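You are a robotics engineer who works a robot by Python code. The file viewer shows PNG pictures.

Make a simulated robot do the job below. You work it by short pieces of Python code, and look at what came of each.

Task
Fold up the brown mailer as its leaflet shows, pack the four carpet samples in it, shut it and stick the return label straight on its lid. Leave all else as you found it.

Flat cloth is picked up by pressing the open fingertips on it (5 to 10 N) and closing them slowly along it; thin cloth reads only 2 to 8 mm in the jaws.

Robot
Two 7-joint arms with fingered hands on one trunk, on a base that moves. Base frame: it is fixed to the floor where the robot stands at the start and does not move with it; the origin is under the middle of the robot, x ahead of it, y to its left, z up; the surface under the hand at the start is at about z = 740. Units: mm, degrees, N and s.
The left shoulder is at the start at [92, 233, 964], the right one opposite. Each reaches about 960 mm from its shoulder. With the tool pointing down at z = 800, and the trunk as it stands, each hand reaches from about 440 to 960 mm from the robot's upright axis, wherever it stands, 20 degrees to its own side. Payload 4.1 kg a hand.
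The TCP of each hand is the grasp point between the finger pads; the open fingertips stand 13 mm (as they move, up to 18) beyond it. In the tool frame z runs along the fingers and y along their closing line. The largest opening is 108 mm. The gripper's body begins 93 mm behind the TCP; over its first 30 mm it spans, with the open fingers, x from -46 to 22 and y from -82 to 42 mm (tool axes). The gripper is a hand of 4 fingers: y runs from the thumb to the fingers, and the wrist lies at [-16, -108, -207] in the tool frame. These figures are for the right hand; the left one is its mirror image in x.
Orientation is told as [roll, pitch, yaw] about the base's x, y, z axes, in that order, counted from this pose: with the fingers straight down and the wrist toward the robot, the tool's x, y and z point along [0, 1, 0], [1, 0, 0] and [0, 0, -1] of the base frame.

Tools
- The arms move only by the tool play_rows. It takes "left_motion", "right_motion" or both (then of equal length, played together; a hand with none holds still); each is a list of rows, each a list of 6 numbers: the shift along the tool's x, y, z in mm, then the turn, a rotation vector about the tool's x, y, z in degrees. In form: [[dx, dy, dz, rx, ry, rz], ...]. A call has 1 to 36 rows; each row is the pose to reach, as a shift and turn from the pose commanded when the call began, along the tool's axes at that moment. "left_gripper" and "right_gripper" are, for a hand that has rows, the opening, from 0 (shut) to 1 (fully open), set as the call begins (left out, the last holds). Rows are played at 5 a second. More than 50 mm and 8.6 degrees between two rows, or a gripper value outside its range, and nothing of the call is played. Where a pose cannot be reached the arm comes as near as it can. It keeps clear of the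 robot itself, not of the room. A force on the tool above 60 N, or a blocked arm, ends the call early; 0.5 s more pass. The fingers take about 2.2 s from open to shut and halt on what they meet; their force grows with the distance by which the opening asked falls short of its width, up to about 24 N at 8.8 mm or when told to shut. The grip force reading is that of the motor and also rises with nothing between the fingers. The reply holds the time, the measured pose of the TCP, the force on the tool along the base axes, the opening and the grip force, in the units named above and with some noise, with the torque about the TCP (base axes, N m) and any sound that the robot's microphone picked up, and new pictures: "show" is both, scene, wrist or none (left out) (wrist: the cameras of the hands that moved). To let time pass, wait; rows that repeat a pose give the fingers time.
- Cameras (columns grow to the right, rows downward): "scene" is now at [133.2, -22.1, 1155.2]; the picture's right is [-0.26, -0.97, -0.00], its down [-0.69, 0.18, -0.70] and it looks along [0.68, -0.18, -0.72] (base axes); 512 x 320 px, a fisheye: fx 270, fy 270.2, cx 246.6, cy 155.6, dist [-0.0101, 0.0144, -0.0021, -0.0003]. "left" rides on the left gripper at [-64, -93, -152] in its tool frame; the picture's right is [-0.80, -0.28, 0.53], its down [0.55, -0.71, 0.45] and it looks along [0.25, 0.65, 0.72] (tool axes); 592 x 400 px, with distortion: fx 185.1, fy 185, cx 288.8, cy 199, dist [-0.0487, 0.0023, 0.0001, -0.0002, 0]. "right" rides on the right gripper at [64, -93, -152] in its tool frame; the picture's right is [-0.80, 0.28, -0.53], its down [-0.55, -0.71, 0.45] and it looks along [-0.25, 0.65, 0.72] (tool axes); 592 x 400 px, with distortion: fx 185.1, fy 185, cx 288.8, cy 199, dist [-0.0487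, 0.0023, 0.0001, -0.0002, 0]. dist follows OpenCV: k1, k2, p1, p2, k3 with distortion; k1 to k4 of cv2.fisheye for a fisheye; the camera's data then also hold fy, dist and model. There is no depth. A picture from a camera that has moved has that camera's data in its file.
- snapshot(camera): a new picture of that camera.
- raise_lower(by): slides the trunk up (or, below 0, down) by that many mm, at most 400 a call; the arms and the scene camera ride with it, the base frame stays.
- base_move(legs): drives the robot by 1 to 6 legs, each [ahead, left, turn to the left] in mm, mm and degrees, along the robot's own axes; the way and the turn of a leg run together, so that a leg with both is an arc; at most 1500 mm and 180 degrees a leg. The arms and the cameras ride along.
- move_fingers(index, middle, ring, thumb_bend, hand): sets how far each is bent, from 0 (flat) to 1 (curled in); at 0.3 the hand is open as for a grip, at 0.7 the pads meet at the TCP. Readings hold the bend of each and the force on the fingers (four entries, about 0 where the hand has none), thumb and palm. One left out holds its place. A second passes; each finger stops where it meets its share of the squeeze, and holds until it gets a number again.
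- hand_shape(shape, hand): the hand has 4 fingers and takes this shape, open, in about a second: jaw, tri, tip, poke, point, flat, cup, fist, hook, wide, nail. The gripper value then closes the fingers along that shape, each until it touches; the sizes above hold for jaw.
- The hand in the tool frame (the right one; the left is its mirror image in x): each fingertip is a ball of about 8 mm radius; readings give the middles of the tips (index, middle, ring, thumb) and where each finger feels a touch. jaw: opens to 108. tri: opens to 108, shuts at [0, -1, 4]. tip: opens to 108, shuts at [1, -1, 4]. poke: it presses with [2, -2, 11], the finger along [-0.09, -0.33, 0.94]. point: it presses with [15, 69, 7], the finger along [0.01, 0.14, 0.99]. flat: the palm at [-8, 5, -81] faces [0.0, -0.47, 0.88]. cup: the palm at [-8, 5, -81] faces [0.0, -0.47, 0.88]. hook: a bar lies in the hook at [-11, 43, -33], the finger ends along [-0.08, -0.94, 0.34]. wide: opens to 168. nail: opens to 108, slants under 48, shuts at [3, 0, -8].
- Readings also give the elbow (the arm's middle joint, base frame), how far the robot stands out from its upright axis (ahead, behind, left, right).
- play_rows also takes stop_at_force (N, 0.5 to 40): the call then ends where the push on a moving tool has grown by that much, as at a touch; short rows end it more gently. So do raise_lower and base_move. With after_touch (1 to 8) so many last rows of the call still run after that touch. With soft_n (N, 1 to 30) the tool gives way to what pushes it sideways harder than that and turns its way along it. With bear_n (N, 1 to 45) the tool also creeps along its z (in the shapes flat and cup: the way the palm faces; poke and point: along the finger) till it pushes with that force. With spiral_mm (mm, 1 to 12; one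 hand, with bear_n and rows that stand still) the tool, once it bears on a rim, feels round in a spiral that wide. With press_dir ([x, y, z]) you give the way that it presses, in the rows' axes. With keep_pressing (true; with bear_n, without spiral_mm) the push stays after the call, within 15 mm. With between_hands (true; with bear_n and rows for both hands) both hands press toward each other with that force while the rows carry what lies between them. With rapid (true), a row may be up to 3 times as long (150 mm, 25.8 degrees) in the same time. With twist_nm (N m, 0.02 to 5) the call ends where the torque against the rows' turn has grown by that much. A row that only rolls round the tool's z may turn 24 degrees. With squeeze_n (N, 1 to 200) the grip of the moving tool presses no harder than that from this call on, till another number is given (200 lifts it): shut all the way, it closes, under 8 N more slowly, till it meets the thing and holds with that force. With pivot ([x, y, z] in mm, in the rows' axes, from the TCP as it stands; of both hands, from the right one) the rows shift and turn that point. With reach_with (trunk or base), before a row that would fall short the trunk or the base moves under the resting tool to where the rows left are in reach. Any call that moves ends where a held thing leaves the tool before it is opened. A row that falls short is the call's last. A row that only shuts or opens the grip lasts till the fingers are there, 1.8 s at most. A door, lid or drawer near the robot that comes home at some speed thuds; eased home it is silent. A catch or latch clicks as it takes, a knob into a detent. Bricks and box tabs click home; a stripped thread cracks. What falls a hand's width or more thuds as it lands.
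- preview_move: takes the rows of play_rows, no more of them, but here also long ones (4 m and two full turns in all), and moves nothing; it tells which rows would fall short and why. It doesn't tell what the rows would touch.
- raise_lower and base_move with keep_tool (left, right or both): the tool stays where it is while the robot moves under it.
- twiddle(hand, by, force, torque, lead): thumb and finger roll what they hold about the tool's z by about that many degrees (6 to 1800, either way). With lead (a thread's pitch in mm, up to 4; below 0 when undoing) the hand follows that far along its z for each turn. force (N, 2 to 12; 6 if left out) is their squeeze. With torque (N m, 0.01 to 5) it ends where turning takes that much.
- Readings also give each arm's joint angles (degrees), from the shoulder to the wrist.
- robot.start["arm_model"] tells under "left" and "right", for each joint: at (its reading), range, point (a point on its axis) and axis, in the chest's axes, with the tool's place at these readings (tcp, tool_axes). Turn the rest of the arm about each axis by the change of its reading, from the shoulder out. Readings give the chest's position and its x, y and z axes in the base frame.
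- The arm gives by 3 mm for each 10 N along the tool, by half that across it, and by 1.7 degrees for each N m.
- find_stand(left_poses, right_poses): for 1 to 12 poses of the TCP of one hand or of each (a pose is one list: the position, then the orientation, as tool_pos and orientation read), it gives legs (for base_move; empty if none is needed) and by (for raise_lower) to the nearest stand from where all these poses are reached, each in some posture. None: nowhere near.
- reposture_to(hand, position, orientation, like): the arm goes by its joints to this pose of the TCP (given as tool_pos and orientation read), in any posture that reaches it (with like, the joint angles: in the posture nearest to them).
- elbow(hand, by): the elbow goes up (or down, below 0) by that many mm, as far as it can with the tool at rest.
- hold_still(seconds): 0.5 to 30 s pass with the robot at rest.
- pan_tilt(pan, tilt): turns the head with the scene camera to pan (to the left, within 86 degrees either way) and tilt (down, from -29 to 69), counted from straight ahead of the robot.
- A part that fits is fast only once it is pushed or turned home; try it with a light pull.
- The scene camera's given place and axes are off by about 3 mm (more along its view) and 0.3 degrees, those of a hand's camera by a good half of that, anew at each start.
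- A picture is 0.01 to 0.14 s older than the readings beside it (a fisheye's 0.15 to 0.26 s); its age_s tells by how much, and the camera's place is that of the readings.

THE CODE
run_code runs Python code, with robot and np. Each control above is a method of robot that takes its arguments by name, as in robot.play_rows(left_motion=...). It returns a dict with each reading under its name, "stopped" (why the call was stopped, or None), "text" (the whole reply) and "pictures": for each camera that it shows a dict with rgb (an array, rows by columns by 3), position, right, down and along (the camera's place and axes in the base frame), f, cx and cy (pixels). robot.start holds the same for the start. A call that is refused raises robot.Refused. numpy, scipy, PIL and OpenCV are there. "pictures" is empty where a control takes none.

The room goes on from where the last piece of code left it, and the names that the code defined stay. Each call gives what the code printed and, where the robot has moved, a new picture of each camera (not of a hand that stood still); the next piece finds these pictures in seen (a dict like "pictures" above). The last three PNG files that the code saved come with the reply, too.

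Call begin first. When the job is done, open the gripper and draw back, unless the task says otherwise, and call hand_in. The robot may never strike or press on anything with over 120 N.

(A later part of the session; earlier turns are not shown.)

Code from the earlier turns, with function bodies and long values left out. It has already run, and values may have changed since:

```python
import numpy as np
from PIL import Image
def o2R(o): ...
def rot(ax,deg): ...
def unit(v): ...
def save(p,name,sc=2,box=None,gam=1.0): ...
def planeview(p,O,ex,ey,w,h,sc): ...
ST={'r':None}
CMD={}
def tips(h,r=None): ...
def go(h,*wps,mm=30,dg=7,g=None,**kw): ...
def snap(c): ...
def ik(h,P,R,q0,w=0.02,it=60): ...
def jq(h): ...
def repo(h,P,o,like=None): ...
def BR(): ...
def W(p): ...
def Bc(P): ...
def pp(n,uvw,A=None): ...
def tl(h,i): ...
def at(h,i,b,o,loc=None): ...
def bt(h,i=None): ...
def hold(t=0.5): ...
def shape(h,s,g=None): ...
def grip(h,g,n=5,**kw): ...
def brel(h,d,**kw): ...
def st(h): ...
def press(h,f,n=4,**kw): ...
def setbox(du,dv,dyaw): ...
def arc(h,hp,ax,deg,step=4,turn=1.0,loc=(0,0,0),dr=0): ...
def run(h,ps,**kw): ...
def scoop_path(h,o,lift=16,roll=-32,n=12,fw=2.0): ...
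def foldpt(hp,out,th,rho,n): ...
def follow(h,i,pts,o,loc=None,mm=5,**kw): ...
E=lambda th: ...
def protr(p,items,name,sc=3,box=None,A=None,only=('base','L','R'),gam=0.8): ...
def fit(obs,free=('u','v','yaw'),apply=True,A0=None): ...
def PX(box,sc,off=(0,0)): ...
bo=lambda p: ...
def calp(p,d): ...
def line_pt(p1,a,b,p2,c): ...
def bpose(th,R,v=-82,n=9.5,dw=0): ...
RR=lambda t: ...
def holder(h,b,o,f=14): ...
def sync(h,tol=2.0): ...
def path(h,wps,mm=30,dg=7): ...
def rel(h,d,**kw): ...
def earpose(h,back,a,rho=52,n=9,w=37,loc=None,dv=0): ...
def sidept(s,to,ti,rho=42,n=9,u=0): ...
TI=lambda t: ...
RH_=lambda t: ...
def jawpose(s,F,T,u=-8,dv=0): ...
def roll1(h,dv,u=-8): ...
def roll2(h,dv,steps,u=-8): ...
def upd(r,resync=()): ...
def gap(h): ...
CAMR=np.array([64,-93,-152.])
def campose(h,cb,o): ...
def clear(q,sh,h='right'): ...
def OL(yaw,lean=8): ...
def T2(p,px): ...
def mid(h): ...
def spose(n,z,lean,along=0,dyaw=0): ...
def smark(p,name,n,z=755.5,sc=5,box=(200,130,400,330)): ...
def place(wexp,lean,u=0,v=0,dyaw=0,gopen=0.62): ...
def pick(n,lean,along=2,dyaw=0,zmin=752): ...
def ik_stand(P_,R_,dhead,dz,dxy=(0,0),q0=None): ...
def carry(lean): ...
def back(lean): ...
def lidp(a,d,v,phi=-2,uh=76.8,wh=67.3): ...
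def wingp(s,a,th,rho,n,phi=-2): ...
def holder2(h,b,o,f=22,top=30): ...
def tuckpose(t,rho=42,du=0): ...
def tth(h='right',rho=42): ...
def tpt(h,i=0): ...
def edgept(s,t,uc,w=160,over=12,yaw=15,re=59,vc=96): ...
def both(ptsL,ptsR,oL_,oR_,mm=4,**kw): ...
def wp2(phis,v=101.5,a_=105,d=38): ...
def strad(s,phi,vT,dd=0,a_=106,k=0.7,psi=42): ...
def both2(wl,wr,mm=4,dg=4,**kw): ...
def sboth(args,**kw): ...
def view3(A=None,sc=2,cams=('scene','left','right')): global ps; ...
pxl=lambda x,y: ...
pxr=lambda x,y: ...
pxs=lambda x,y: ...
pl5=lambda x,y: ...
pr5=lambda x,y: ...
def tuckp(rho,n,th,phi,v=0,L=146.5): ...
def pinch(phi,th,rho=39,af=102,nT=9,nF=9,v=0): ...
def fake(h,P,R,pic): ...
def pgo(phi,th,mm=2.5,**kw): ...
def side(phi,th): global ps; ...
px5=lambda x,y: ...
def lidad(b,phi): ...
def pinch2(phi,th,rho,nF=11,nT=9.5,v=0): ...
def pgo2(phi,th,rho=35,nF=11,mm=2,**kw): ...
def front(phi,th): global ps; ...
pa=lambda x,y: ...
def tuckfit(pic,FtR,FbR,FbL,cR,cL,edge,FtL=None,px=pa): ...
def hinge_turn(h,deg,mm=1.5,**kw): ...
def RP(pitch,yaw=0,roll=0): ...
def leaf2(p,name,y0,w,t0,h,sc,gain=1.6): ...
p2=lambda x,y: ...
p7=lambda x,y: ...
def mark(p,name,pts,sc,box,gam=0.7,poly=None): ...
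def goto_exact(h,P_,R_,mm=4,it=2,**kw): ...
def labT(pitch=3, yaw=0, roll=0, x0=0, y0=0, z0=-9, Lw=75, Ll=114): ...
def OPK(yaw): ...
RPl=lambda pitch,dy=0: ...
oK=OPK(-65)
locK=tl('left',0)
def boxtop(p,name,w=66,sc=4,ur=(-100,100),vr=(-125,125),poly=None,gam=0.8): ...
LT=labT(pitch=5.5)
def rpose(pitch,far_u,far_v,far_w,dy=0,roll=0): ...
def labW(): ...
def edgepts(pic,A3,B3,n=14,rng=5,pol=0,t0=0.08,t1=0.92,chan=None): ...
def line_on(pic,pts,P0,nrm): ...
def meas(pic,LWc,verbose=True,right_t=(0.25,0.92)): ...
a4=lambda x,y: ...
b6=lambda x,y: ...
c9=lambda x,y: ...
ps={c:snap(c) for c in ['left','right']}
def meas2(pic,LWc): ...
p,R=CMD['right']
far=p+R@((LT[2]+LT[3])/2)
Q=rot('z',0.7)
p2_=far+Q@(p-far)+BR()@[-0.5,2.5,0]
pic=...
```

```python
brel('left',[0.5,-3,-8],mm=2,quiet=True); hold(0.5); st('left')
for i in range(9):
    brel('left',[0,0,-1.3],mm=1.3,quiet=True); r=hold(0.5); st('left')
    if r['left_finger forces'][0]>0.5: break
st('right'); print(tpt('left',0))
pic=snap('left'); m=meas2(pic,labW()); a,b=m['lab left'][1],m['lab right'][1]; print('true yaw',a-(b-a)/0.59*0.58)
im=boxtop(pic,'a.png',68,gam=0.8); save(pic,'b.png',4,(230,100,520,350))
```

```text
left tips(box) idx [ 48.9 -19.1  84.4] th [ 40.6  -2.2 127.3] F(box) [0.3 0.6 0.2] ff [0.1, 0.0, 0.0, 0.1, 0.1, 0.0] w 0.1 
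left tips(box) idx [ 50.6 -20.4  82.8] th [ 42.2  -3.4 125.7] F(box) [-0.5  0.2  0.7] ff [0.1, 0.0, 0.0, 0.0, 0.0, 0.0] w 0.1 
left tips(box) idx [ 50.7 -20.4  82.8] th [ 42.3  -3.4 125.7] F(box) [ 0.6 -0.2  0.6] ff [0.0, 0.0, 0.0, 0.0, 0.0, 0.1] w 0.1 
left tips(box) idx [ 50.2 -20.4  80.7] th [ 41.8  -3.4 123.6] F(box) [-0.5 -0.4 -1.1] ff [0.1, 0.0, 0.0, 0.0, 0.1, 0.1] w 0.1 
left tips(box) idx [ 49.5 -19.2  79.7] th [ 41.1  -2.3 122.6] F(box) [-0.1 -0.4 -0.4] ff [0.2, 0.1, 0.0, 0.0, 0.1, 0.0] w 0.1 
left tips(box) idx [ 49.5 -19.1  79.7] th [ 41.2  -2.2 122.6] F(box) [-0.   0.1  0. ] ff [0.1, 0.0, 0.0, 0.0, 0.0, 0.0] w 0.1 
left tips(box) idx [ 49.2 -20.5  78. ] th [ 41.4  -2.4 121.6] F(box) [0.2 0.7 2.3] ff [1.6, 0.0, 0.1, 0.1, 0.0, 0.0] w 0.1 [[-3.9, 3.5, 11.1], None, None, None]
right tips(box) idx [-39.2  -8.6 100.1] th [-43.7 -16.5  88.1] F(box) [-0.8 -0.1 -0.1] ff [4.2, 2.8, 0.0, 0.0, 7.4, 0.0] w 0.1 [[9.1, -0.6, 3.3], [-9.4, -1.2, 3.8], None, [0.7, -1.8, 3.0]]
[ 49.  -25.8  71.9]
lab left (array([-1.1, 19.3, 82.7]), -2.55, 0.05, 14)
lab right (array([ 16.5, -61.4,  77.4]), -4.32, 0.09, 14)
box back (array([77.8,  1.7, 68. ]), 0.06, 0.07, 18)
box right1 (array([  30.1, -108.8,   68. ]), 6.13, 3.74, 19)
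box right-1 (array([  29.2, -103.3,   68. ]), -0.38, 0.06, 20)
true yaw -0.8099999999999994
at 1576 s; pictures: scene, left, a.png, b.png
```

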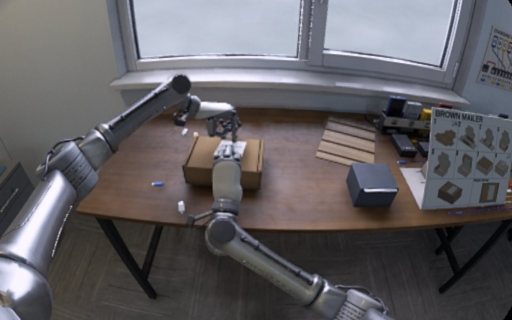

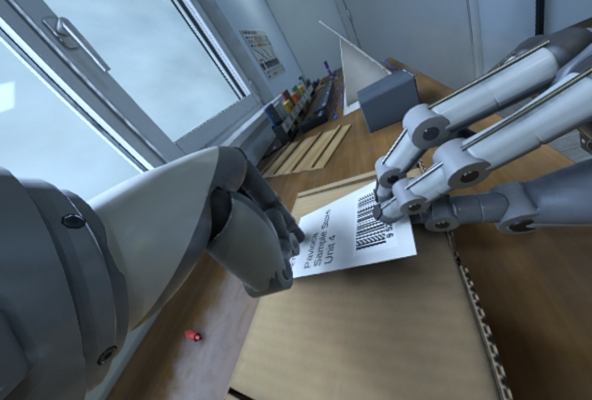

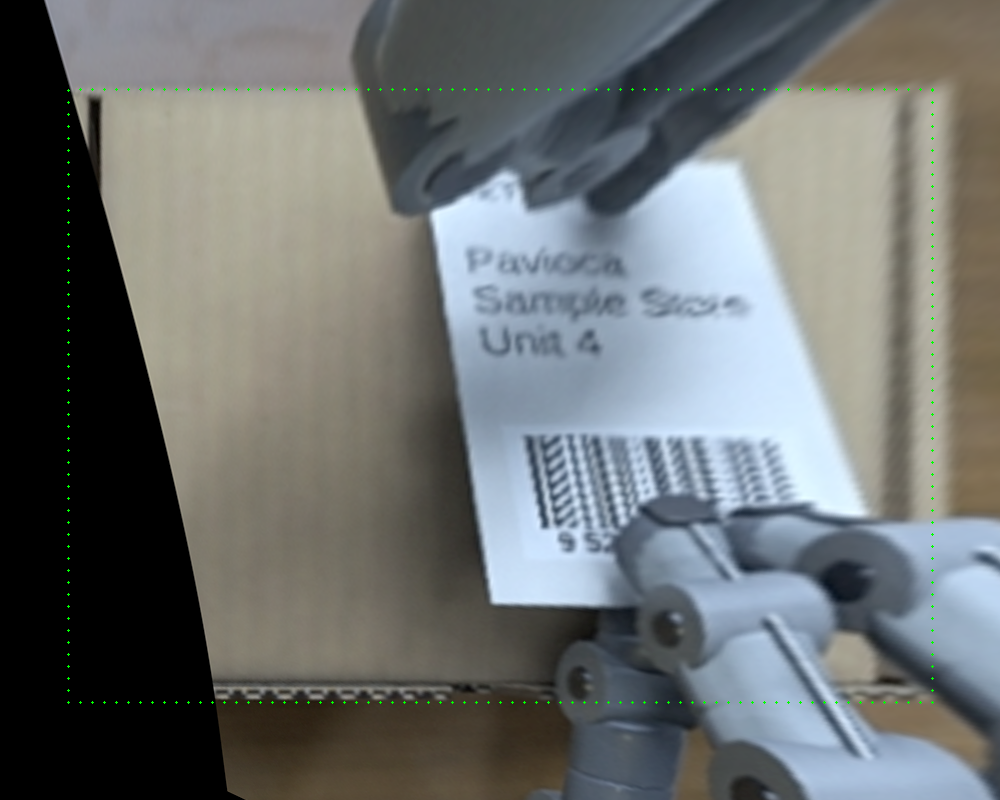

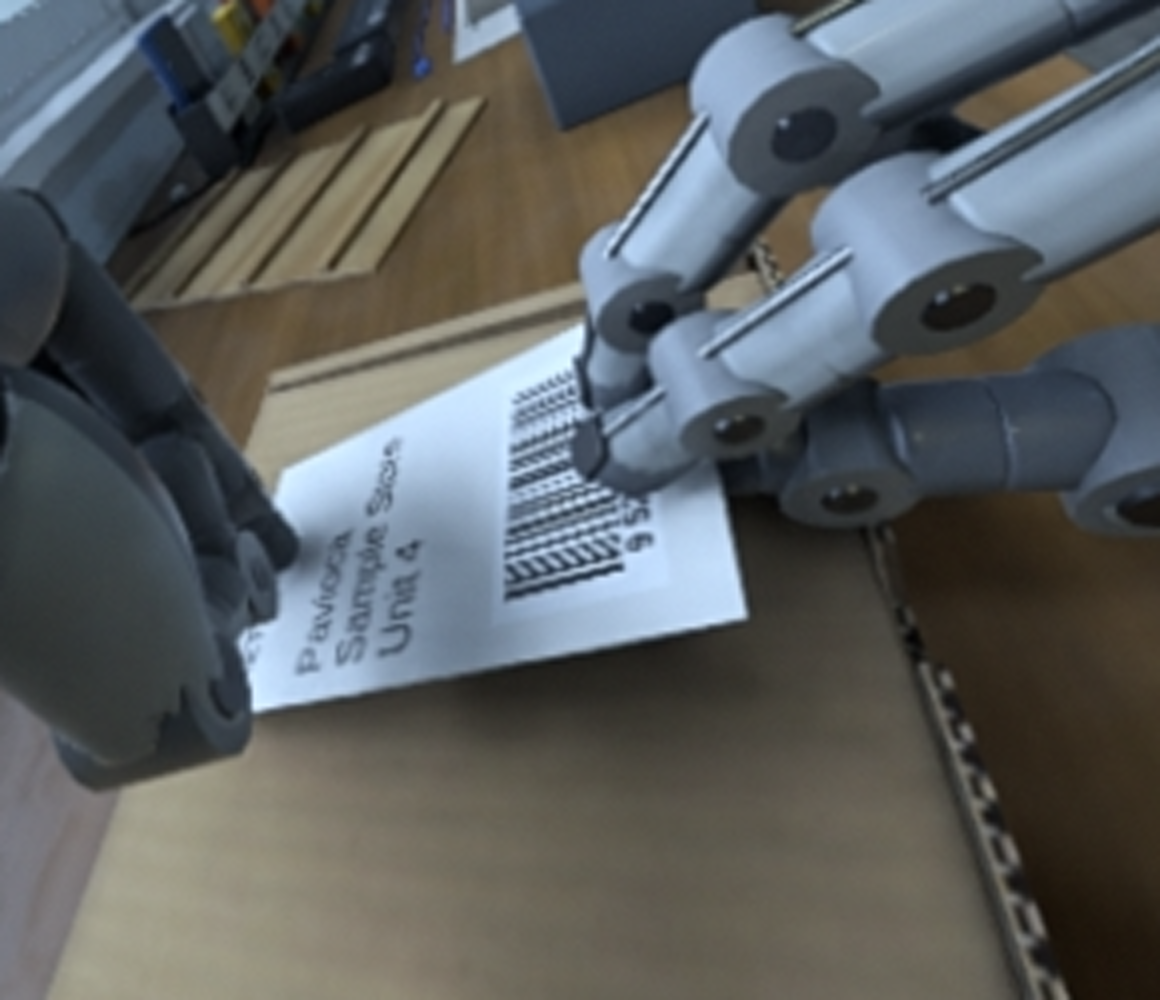

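```python
r=press('left',2,n=5,keep_pressing=True); st('left')
r=grip('right',0.07,5); st('right'); st('left')
pic0=snap('left'); save(pic0,'a.png',4,(230,100,520,350))
r=brel('right',[-10,0,0],mm=1.5,quiet=True); st('right'); st('left')
r=brel('right',[-22,0,0],mm=1.5,quiet=True); r=hold(1); st('right'); st('left')
pic=snap('left'); save(pic,'b.png',4,(230,100,520,380)); im=boxtop(pic,'c.png',66,gam=0.9)
```

```text
left tips(box) idx [ 47.4 -17.9  78.2] th [ 40.5  -1.6 121.6] F(box) [ 1.2 -0.7  1.6] ff [1.8, 0.0, 0.1, 0.0, 0.0, 0.0] w 0.1 [[-3.6, -3.9, 8.6], None, None, None]
right tips(box) idx [-37.9  -9.4 103.7] th [-43.9 -18.1  82.9] F(box) [-0.1 -0.8 -0.4] ff [0.1, 0.0, 0.1, 0.0, 0.3, 0.1] w 5.7 
left tips(box) idx [ 46.9 -18.8  78.1] th [ 39.2  -1.8 120.5] F(box) [-0.4 -0.6  2.3] ff [2.0, 0.0, 0.0, 0.0, 0.0, 0.0] w 0.1 [[-2.6, -2.2, 9.5], None, None, None]
right tips(box) idx [-47.3  -9.2 103.6] th [-53.3 -18.   82.8] F(box) [-0.1  0.1 -0.4] ff [0.0, 0.0, 0.0, 0.1, 0.2, 0.0] w 5.7 
left tips(box) idx [ 48.3 -19.8  78.2] th [ 40.6  -2.8 120.6] F(box) [ 1.3 -0.3  2. ] ff [2.4, 0.0, 0.0, 0.0, 0.1, 0.1] w 0.1 [[-4.9, 3.4, 11.5], None, None, None]
right tips(box) idx [-70.1  -9.3 105.6] th [-75.6 -18.8  82.9] F(box) [ 0.  -0.4 -0.2] ff [0.1, 0.0, 0.1, 0.0, 0.0, 0.1] w 7.9 
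left tips(box) idx [ 48.6 -20.9  75.1] th [ 40.8  -3.7 117.9] F(box) [0.2 0.3 1.5] ff [1.4, 0.0, 0.0, 0.0, 0.1, 0.0] w 0.1 [[0.9, 1.0, 10.7], None, None, None]
at 1586 s; pictures: scene, right, left, a.png, b.png, c.png
```

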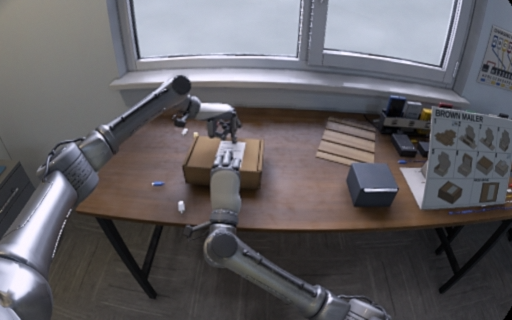

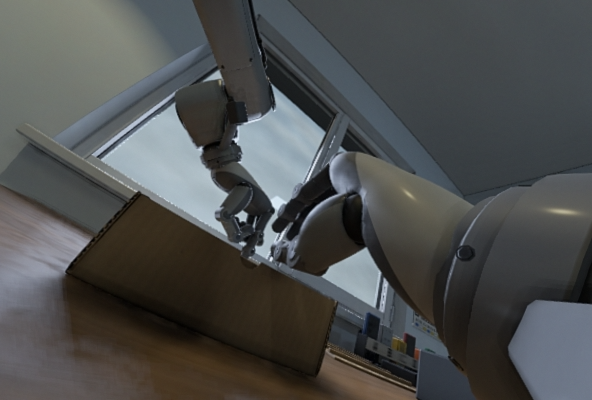

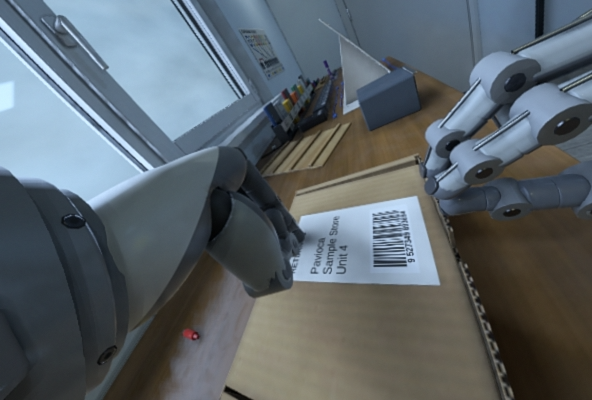

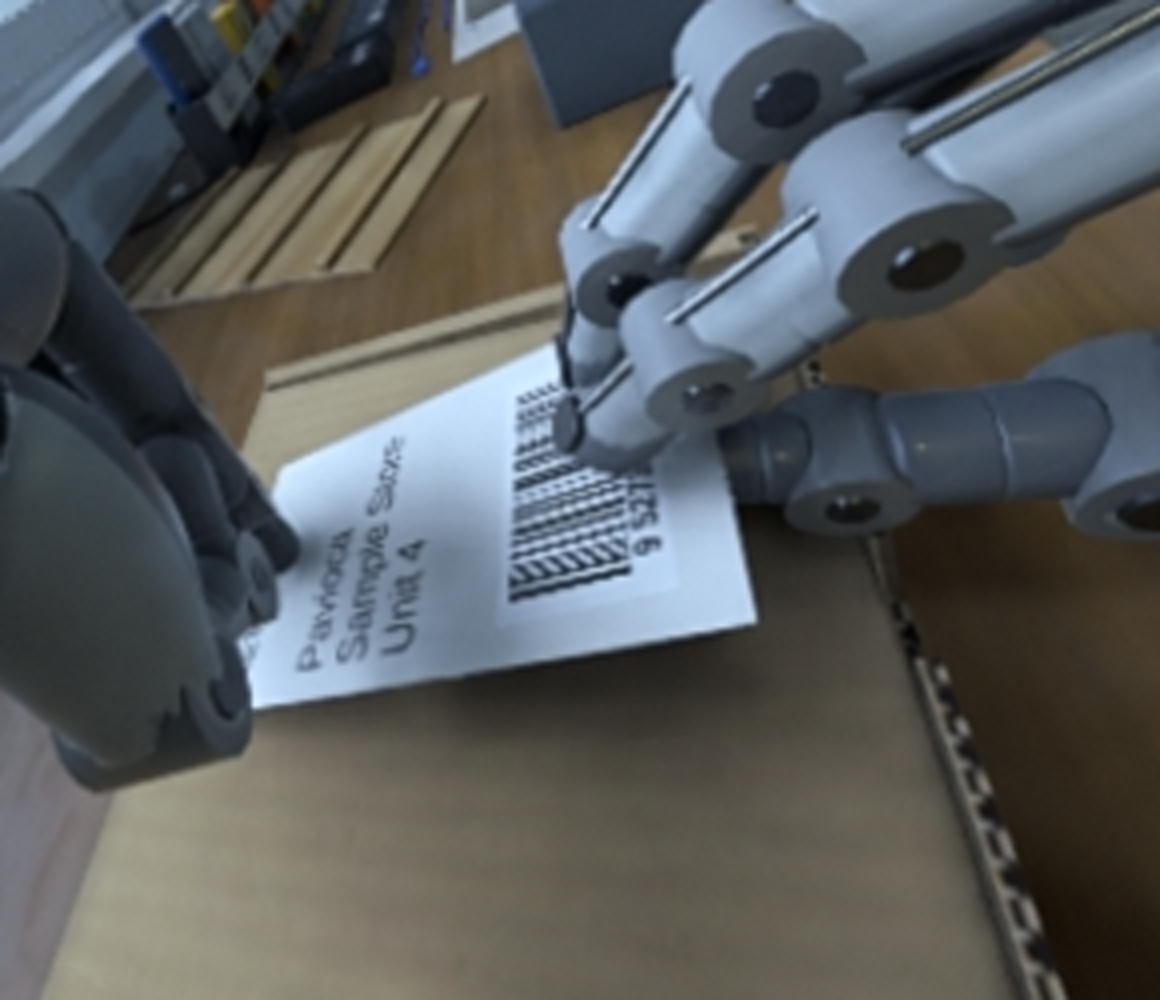

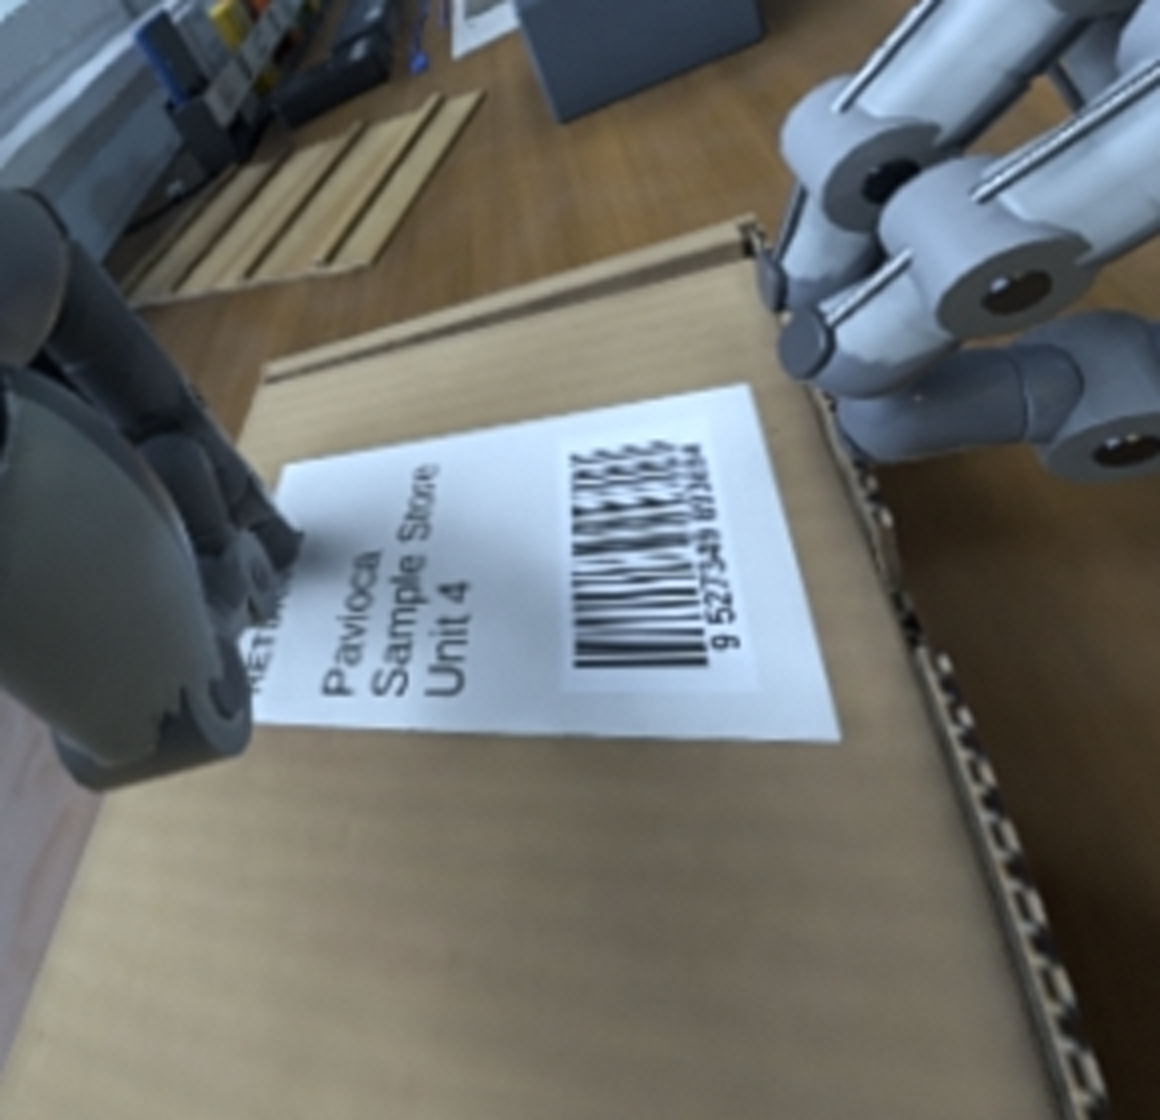

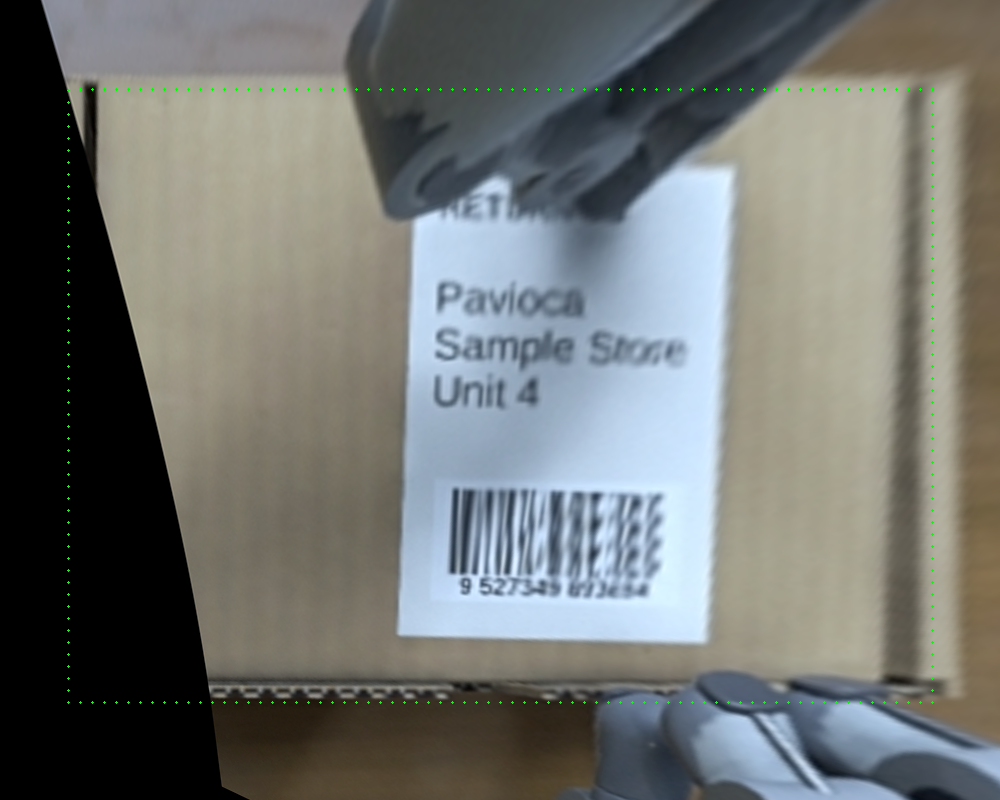

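```python
upd(hold(0.5),('left',)); brel('left',[0,0,12],mm=3,quiet=True); st('left')
brel('right',[-25,0,25],mm=8,quiet=True)
follow('left',0,[[62,-10,120]],oK,locK,mm=10); hold(0.7)
def lidw(u): return 68.3-(76.8-u)*4.6/146.5
def meas3(pic,c=(0,-17.5),yaw=-1.2,dw=0,rng=4):
    Rz=rot('z',yaw); C=np.array([[-57,37.5,0],[-57,-37.5,0],[57,-37.5,0],[57,37.5,0]])@Rz.T+[c[0],c[1],0]; C[:,2]=lidw(C[:,0])+dw; C=W(C)
    nl=unit(np.cross(C[1]-C[0],C[3]-C[0])); ch=[-0.3,0.3,1.0]; o={}; up=np.array([0,0,1.])
    for k,(i,j) in {'near':(0,1),'right':(1,2),'far':(2,3),'left':(3,0)}.items(): o[k]=line_on(pic,edgepts(pic,C[i],C[j],chan=ch,rng=rng,n=20),C[0],nl)
    o['box back']=line_on(pic,edgepts(pic,W([77,95,68+dw]),W([77,-98,68+dw]),n=24,chan=[0,1,-0.7],rng=4),W([0,0,68+dw]),up)
    o['box right in']=line_on(pic,edgepts(pic,W([72,-103,68+dw]),W([-66,-103,68+dw]),n=20,rng=3,pol=-1),W([0,0,68+dw]),up)
    for k in o: print(k,o[k])
    return o
def lidtop(p,name,dw=0,sc=4,gam=0.9):
    ey=unit(W([-1,0,lidw(-1)])-W([0,0,lidw(0)])); im=planeview(p,W([100,125,lidw(100)+dw]),BR()@[0,-1,0],ey,250,200,sc); im=(255*(im/255.)**gam).astype(np.uint8); Image.fromarray(im).save(name)
pic=snap('left'); m=meas3(pic,dw=2); lidtop(pic,'a.png',2); lidtop(snap('scene'),'b.png')
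```

```text
left tips(box) idx [ 47.9 -17.5  84.9] th [ 39.5  -1.4 127.9] F(box) [ 0.2 -0.2  0.6] ff [0.0, 0.0, 0.0, 0.0, 0.1, 0.1] w 0.1 
near (array([-60. , -17.2,  66. ]), -1.89, 0.0, 20)
right (array([ -0.9, -53.6,  67.9]), -1.45, 0.1, 20)
far (array([ 54.3, -18. ,  69.6]), -1.29, 0.07, 20)
left (array([-1.2, 23.5, 67.9]), -0.68, 0.45, 19)
box back (array([75.3, -1.1, 70. ]), -0.03, 0.06, 24)
box right in (array([   2.7, -100.1,   70. ]), -0.42, 0.12, 20)
at 1591 s; pictures: scene, right, left, a.png, b.png
```

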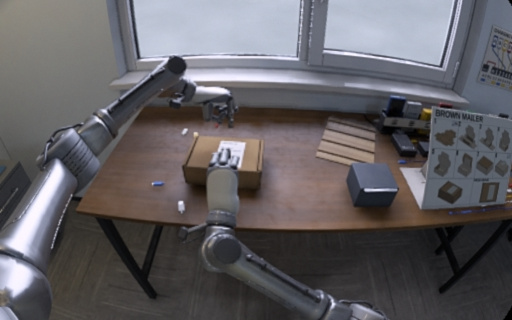

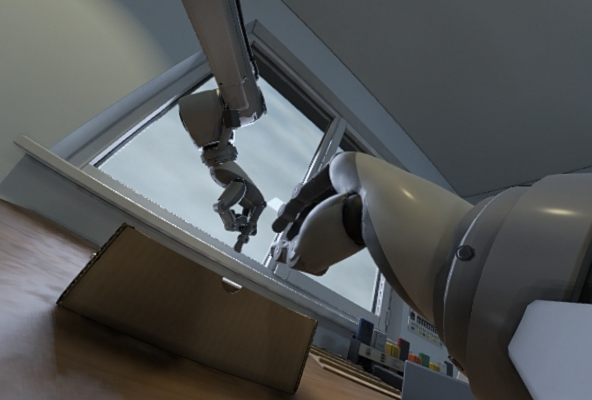

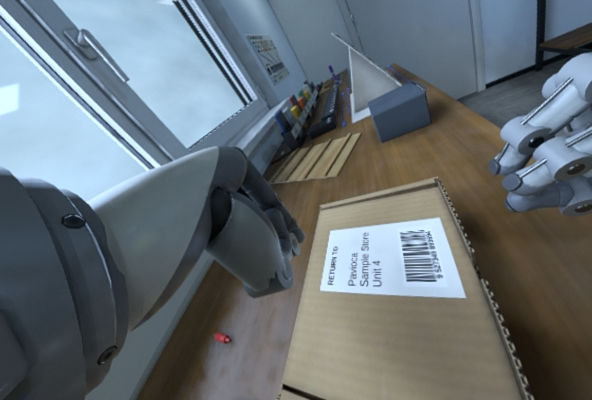

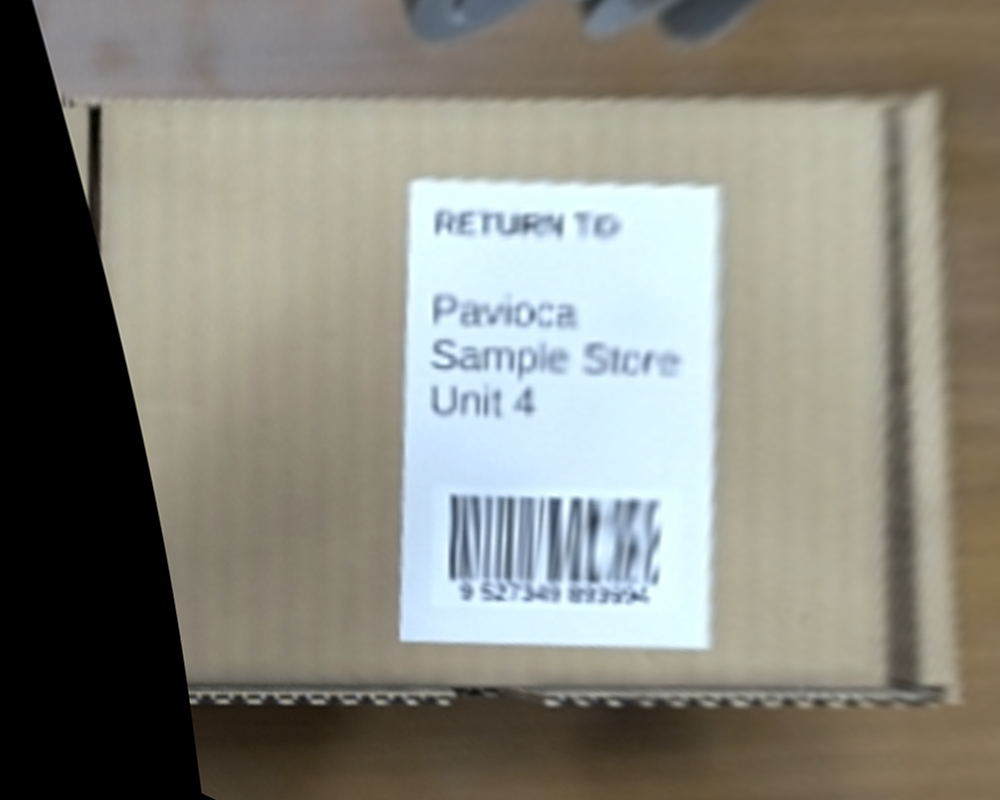

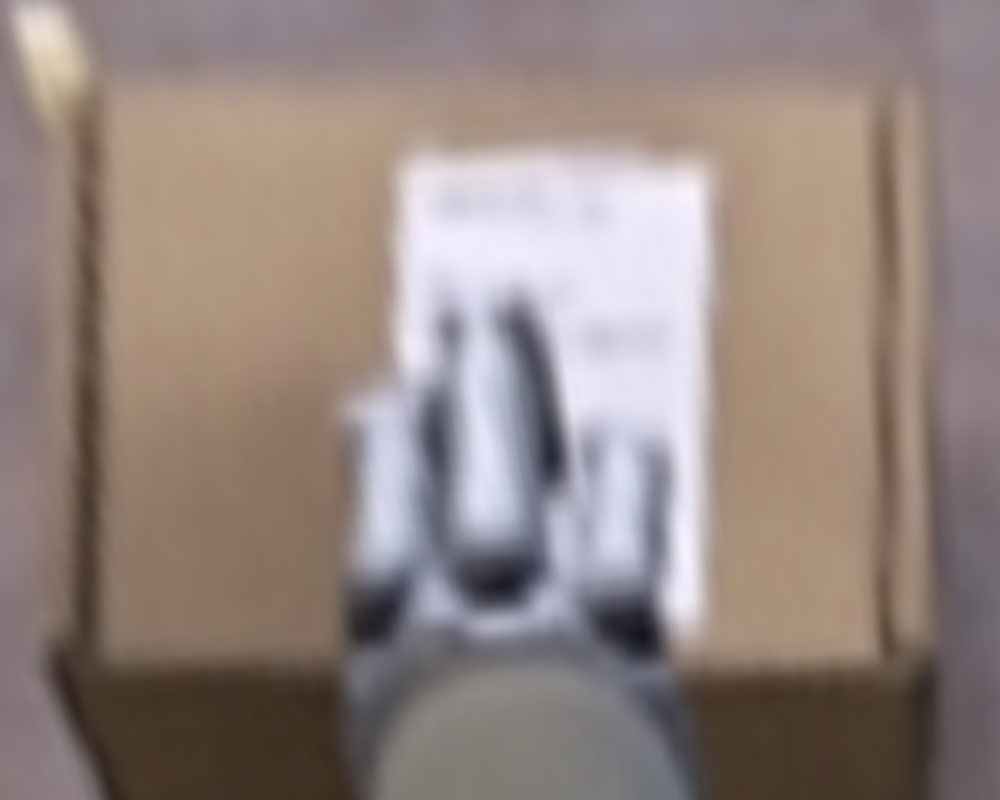

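```python
go('right',(np.array([440,40,900.]),RP(20,0)),(np.array([430,-130,930.]),RP(30,10)),mm=20,dg=5,g=0.3,quiet=True); print(jq('right'))
LCu,LCv=-2.5,-16
def dab(du,dv,f=9):
    u,v=LCu+du,LCv+dv
    follow('left',0,[[u,v,lidw(u)+20],[u,v,lidw(u)+10]],oK,locK,mm=8)
    r=press('left',f,n=10); b=bt('left',0); print((du,dv),'tip',b,'above lid %.1f'%(b[2]-lidw(b[0])),'F',r['left_force'],r['left_finger forces'][0],r['stopped'])
    brel('left',[0,0,14],mm=5,quiet=True)
for d in ((0,0),(44,0),(-44,0)): dab(*d)
follow('left',0,[[62,-10,120]],oK,locK,mm=10); hold(0.7)
pic=snap('left'); m=meas3(pic,c=(-2.5,-15),dw=2); lidtop(pic,'a.png',2)
```

```text
[  33.6   53.7  -36.3  142.7  163.6   67.8 -110.4]
(0, 0) tip [ -3.6 -11.6  72.6] above lid 6.8 F [-1.6, 0.5, 9.4] 9.5 None
(44, 0) tip [ 39.8 -14.6  74. ] above lid 6.9 F [-0.2, 1.3, 8.7] 9.2 None
(-44, 0) tip [-48.7 -13.5  71.1] above lid 6.7 F [-1.1, 2.7, 7.9] 8.9 None
near (array([-61.7, -14.4,  66. ]), -1.51, 0.02, 20)
right (array([ -3.3, -51.9,  67.8]), -1.47, 0.06, 20)
far (array([ 53.6, -15.9,  69.6]), -1.44, 0.06, 20)
left (array([-1.5, 25.2, 67.8]), -1.47, 0.05, 20)
box back (array([74.7, -0.9, 70. ]), -0.08, 0.07, 24)
box right in (array([  2.5, -98.7,  70. ]), -0.63, 0.15, 20)
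at 1616 s; pictures: scene, right, left, a.png
```

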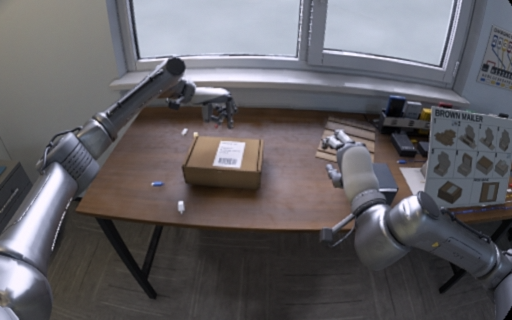

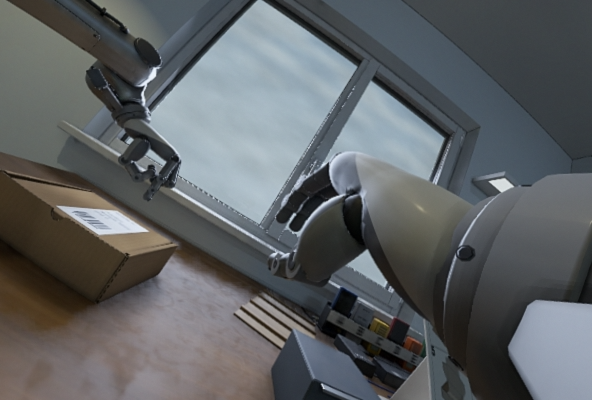

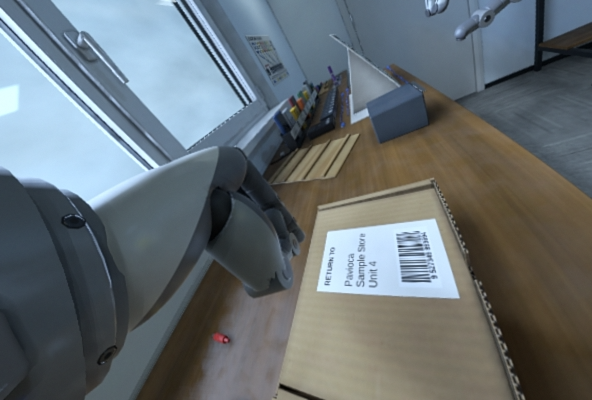

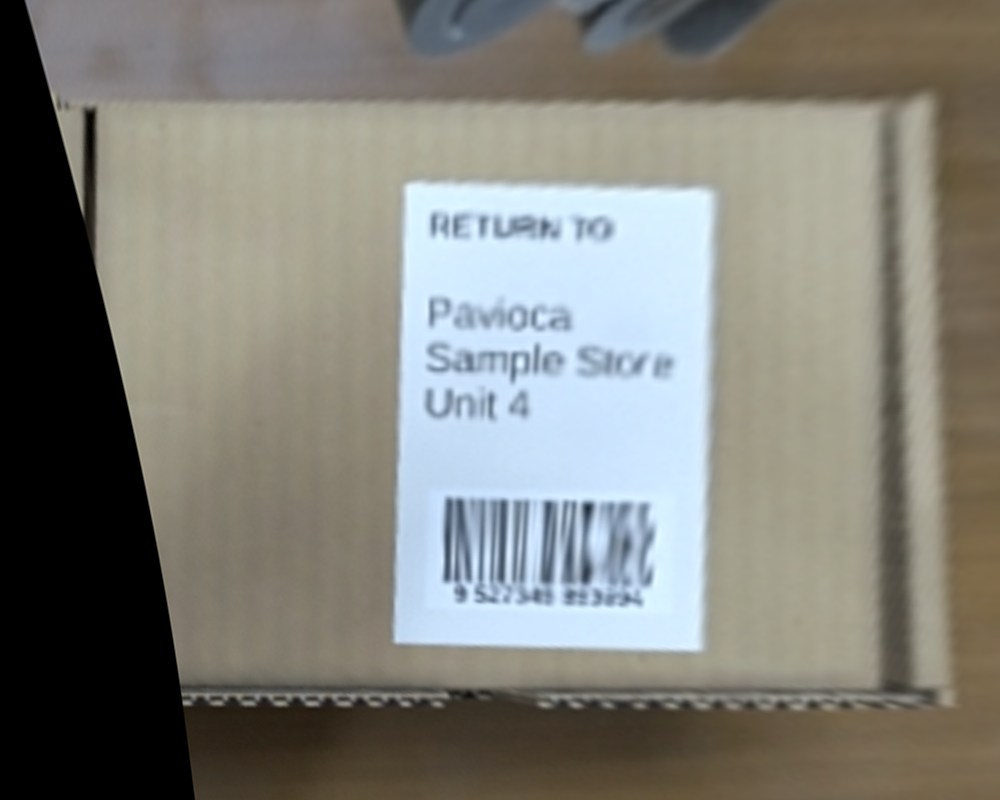

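```python
LCu,LCv=-2,-18
for d in ((46,27),(46,-28),(0,-28),(-45,-27),(-45,28),(0,28),(22,0),(-22,0)): dab(*d)
follow('left',0,[[62,-10,120]],oK,locK,mm=10); hold(0.7)
pic=snap('left'); m=meas3(pic,c=(-3.5,-14),dw=2); lidtop(pic,'a.png',2)
```

```text
(46, 27) tip [41.5 13.  74.4] above lid 7.2 F [-1.8, 1.1, 8.8] 9.4 None
(46, -28) tip [ 44.7 -43.6  72.8] above lid 5.5 F [0.1, 1.7, 10.5] 9.9 None
(0, -28) tip [ -2.6 -43.1  72.6] above lid 6.8 F [-1.2, 0.7, 9.8] 9.3 None
(-45, -27) tip [-50.3 -42.2  70.3] above lid 6.0 F [-2.2, 0.2, 10.2] 9.9 None
(-45, 28) tip [-48.8  11.8  71.2] above lid 6.9 F [-0.8, 0.0, 7.9] 8.8 None
(0, 28) tip [-1.9 12.  71.9] above lid 6.0 F [-3.1, 1.6, 10.2] 9.7 None
(22, 0) tip [ 19.1 -13.5  73.1] above lid 6.6 F [-0.3, 0.4, 7.1] 6.7 None
(-22, 0) tip [-24.5 -13.4  73.1] above lid 8.0 F [-0.6, 1.2, 7.3] 7.9 None
near (array([-61.3, -13.1,  66. ]), -1.6, 0.03, 20)
right (array([ -4.2, -52.7,  67.8]), -1.62, 0.1, 20)
far (array([ 53.9, -15.3,  69.6]), -1.46, 0.07, 20)
left (array([-2.6, 24.5, 67.8]), -1.55, 0.07, 20)
box back (array([75.1, -1. , 70. ]), -0.18, 0.05, 24)
box right in (array([  2.7, -99.6,  70. ]), -0.7, 0.12, 20)
at 1663 s; pictures: scene, left, a.png
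```

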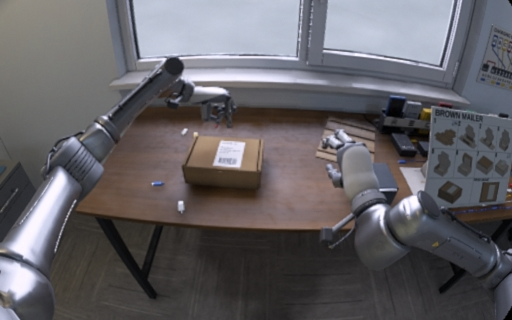

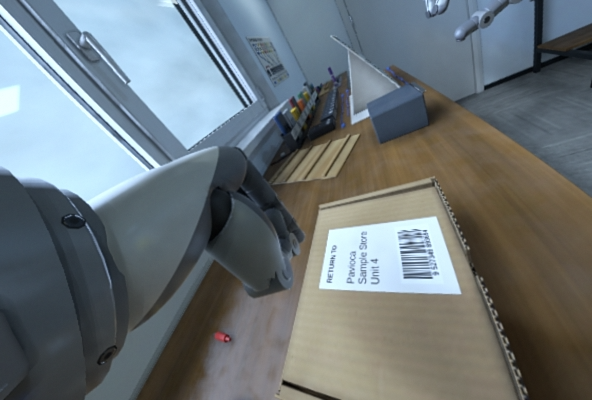

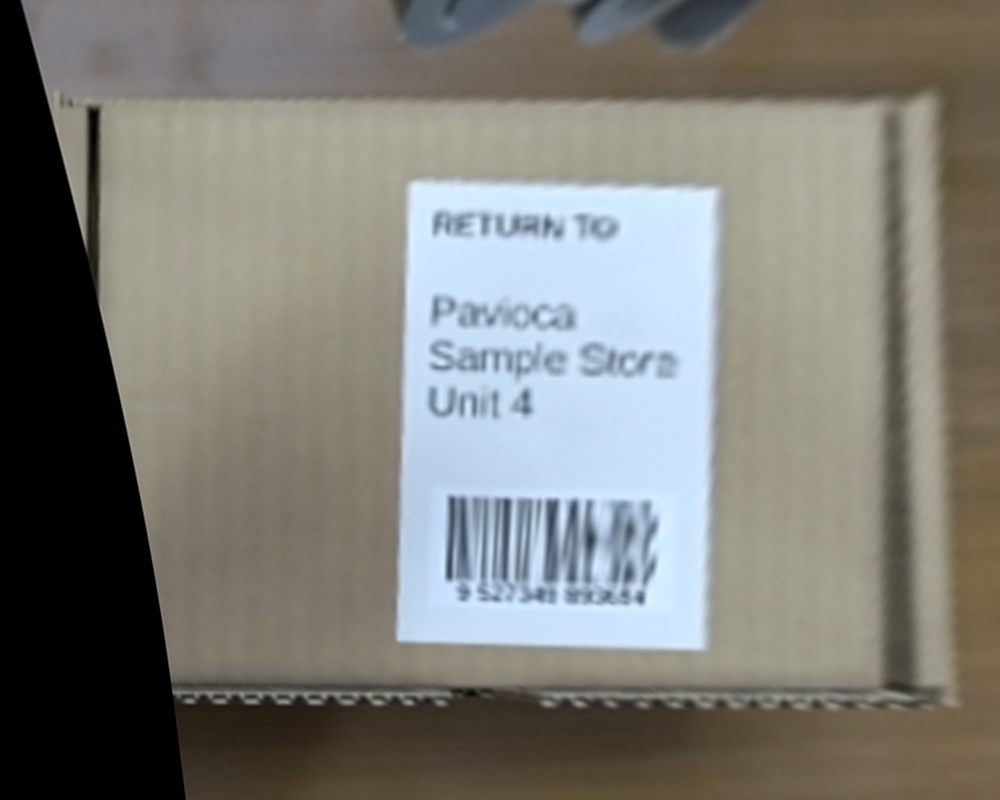

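```python
go('left',(CMD['left'][0]+[-10,60,40],None),mm=20,quiet=True)
rel('right',[30,0,70],mm=20,quiet=True)
r=repo('right',[500,-170,1010],[0,-10,45],like=[65,60,-43,110,90,-65,5])
shape('right','poke'); print(ST['r']['right_fingertips'])
def OPKr(yaw):
    d=unit([-0.09,-0.33,0.94]); R_=o2R([0,0,yaw]); f=R_@d; ax=np.cross(f,[0,0,-1.]); return rot(ax,np.degrees(np.arcsin(np.linalg.norm(ax))))@R_
oKr=OPKr(70); locKr=tl('right',0)
P_,R_=at('right',0,[0,-80,75],oKr,locKr); print(ik('right',P_,R_,jq('right')),'cam',Bc(P_+R_@CAMR))
```

```text
t=1665.8 
  right [445.6, -130.1, 959.5] [0.2, -59.9, 10.0] F [0.9, -0.2, -0.9] w 32.4 g 0.1 ff [0.1, 0.0, 0.0, 0.0, 0.0, 0.1]
   > right hand out of reach, approached as far as the arm can: row 2 (row 2: joint 4, 5 at its end (1 is at the shoulder); short by 7.0 mm and 0.0 degrees)
   > right joints allow a turn about the tool's z of: [0.0, -140.0]
   > stops so far: 5
t=1669.5 
  right [500.4, -170.1, 1010.8] [0.1, -9.9, 44.9] F [-0.1, 0.2, -0.4] w 32.4 g 0.0 ff [0.0, 0.1, 0.0, 0.1, 0.1, 0.0]
   > stops so far: 5
[ 63.   59.9 -34.2 113.4  79.1 -70.4  17.9] [193.0, -500.3, 1038.4]
[[2.2, 4.7, 3.9], [-10.0, -4.5, -44.5], [-27.7, -8.3, -53.2], [6.2, -0.9, -39.3]]
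(array([ 61.4,  25.6, -40.9,  75.4,  85.2, -55.7, -24.6]), np.float64(0.014376257679699347)) cam [ -95.5 -199.1  194.8]
at 1671 s; pictures: scene, right, left
```

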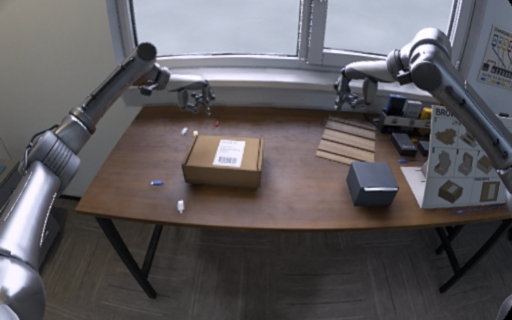

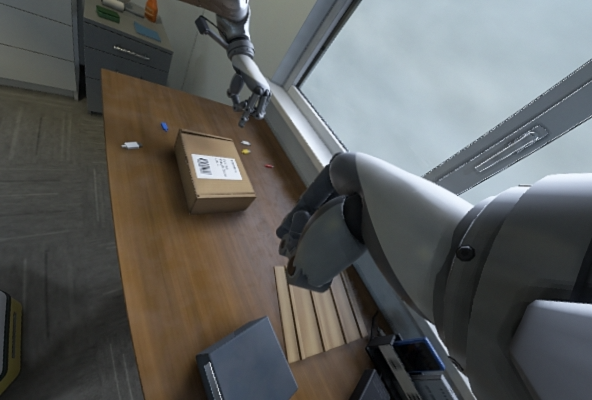

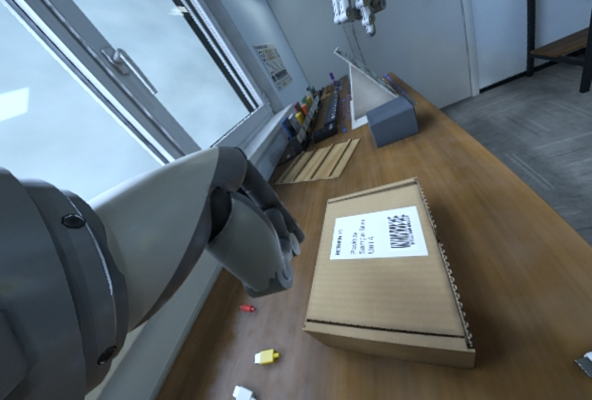

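```python
follow('right',0,[[0,-190,170],[0,-135,110],[0,-128,55]],oKr,locKr,mm=15); hold(0.5); st('right')
for i in range(8):
    brel('right',[0,2.5,0],mm=2.5,quiet=True); r=hold(0.5)
    if r['right_finger forces'][0]>0.25: break
st('right'); print(tpt('right',0))
oK2=rot('z',-70)@rot('y',-34)@o2R([0,0,0])
follow('left',0,[[-2,10,130],[-2,0,lidw(0)+20],[-2,0,lidw(0)+11]],oK2,locK,mm=10)
print(bt('left'))
r=press('left',4,n=8,press_dir=[float(x) for x in CMD['left'][1].T@np.array([0,0,-1.])]); st('left')
for i in range(4):
    r=brel('left',[0,-4,0],mm=1,quiet=True,bear_n=4,press_dir=[float(x) for x in CMD['left'][1].T@np.array([0,0,-1.])]); r=hold(0.5); st('left'); print('    right',r['right_force'],r['right_finger forces'][0])
pic=snap('right'); lidtop(pic,'b.png',-2)
```

```text
right tips(box) idx [  -1.4 -132.2   52.8] th [  -8.7 -150.5   95.4] F(box) [-0.2 -0.6  0.5] ff [0.0, 0.1, 0.0, 0.0, 0.0, 0.0] w 0.0 
right tips(box) idx [  -1.  -117.5   54.6] th [  -8.  -134.3   97.7] F(box) [-0.5 -0.3  0.5] ff [0.8, 0.0, 0.0, 0.0, 0.1, 0.1] w 0.0 [[5.9, 8.7, 4.7], None, None, None]
[  -1.8 -107.5   56.3]
[[ -2.8   1.5  74. ]
 [ -3.8  35.5 117.1]
 [ 10.9  50.2 122.4]
 [-16.6  26.9 111.9]]
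left tips(box) idx [-2.5  1.1 70.5] th [-17.1  28.3 108.9] F(box) [1.6 0.9 4.5] ff [4.2, 0.1, 0.0, 0.0, 0.0, 0.0] w 0.1 [[-2.6, -2.5, 7.9], None, None, None]
left tips(box) idx [-1.9 -0.1 71.7] th [-16.6  25.3 109.4] F(box) [0.4 2.1 4.6] ff [4.2, 0.1, 0.1, 0.0, 0.1, 0.1] w 0.1 [[-4.1, -1.0, 9.7], None, None, None]
    right [0.2, -0.3, -0.1] 0.1
left tips(box) idx [-2.  -8.4 72.5] th [-16.4  18.3 109.8] F(box) [ 0.5 -1.7  2.4] ff [2.7, 0.0, 0.0, 0.0, 0.1, 0.0] w 0.1 [[-2.9, -2.0, 9.5], None, None, None]
    right [-0.4, 0.9, -0.5] 0.1
left tips(box) idx [ -2.2 -10.3  72.2] th [-14.4  15.  109.1] F(box) [2.6 0.7 4.3] ff [4.3, 0.0, 0.1, 0.1, 0.1, 0.0] w 0.1 [[-3.0, -4.8, 7.1], None, None, None]
    right [-0.4, -0.1, 0.9] 0.1
left tips(box) idx [ -1.9 -14.7  69.1] th [-15.8  11.9 108.1] F(box) [-0.5  0.8  2.9] ff [3.0, 0.0, 0.0, 0.1, 0.0, 0.0] w 0.1 [[-1.6, -1.6, 7.8], None, None, None]
    right [-0.3, 0.5, -0.1] 0.0
at 1695 s; pictures: scene, right, left, b.png
```

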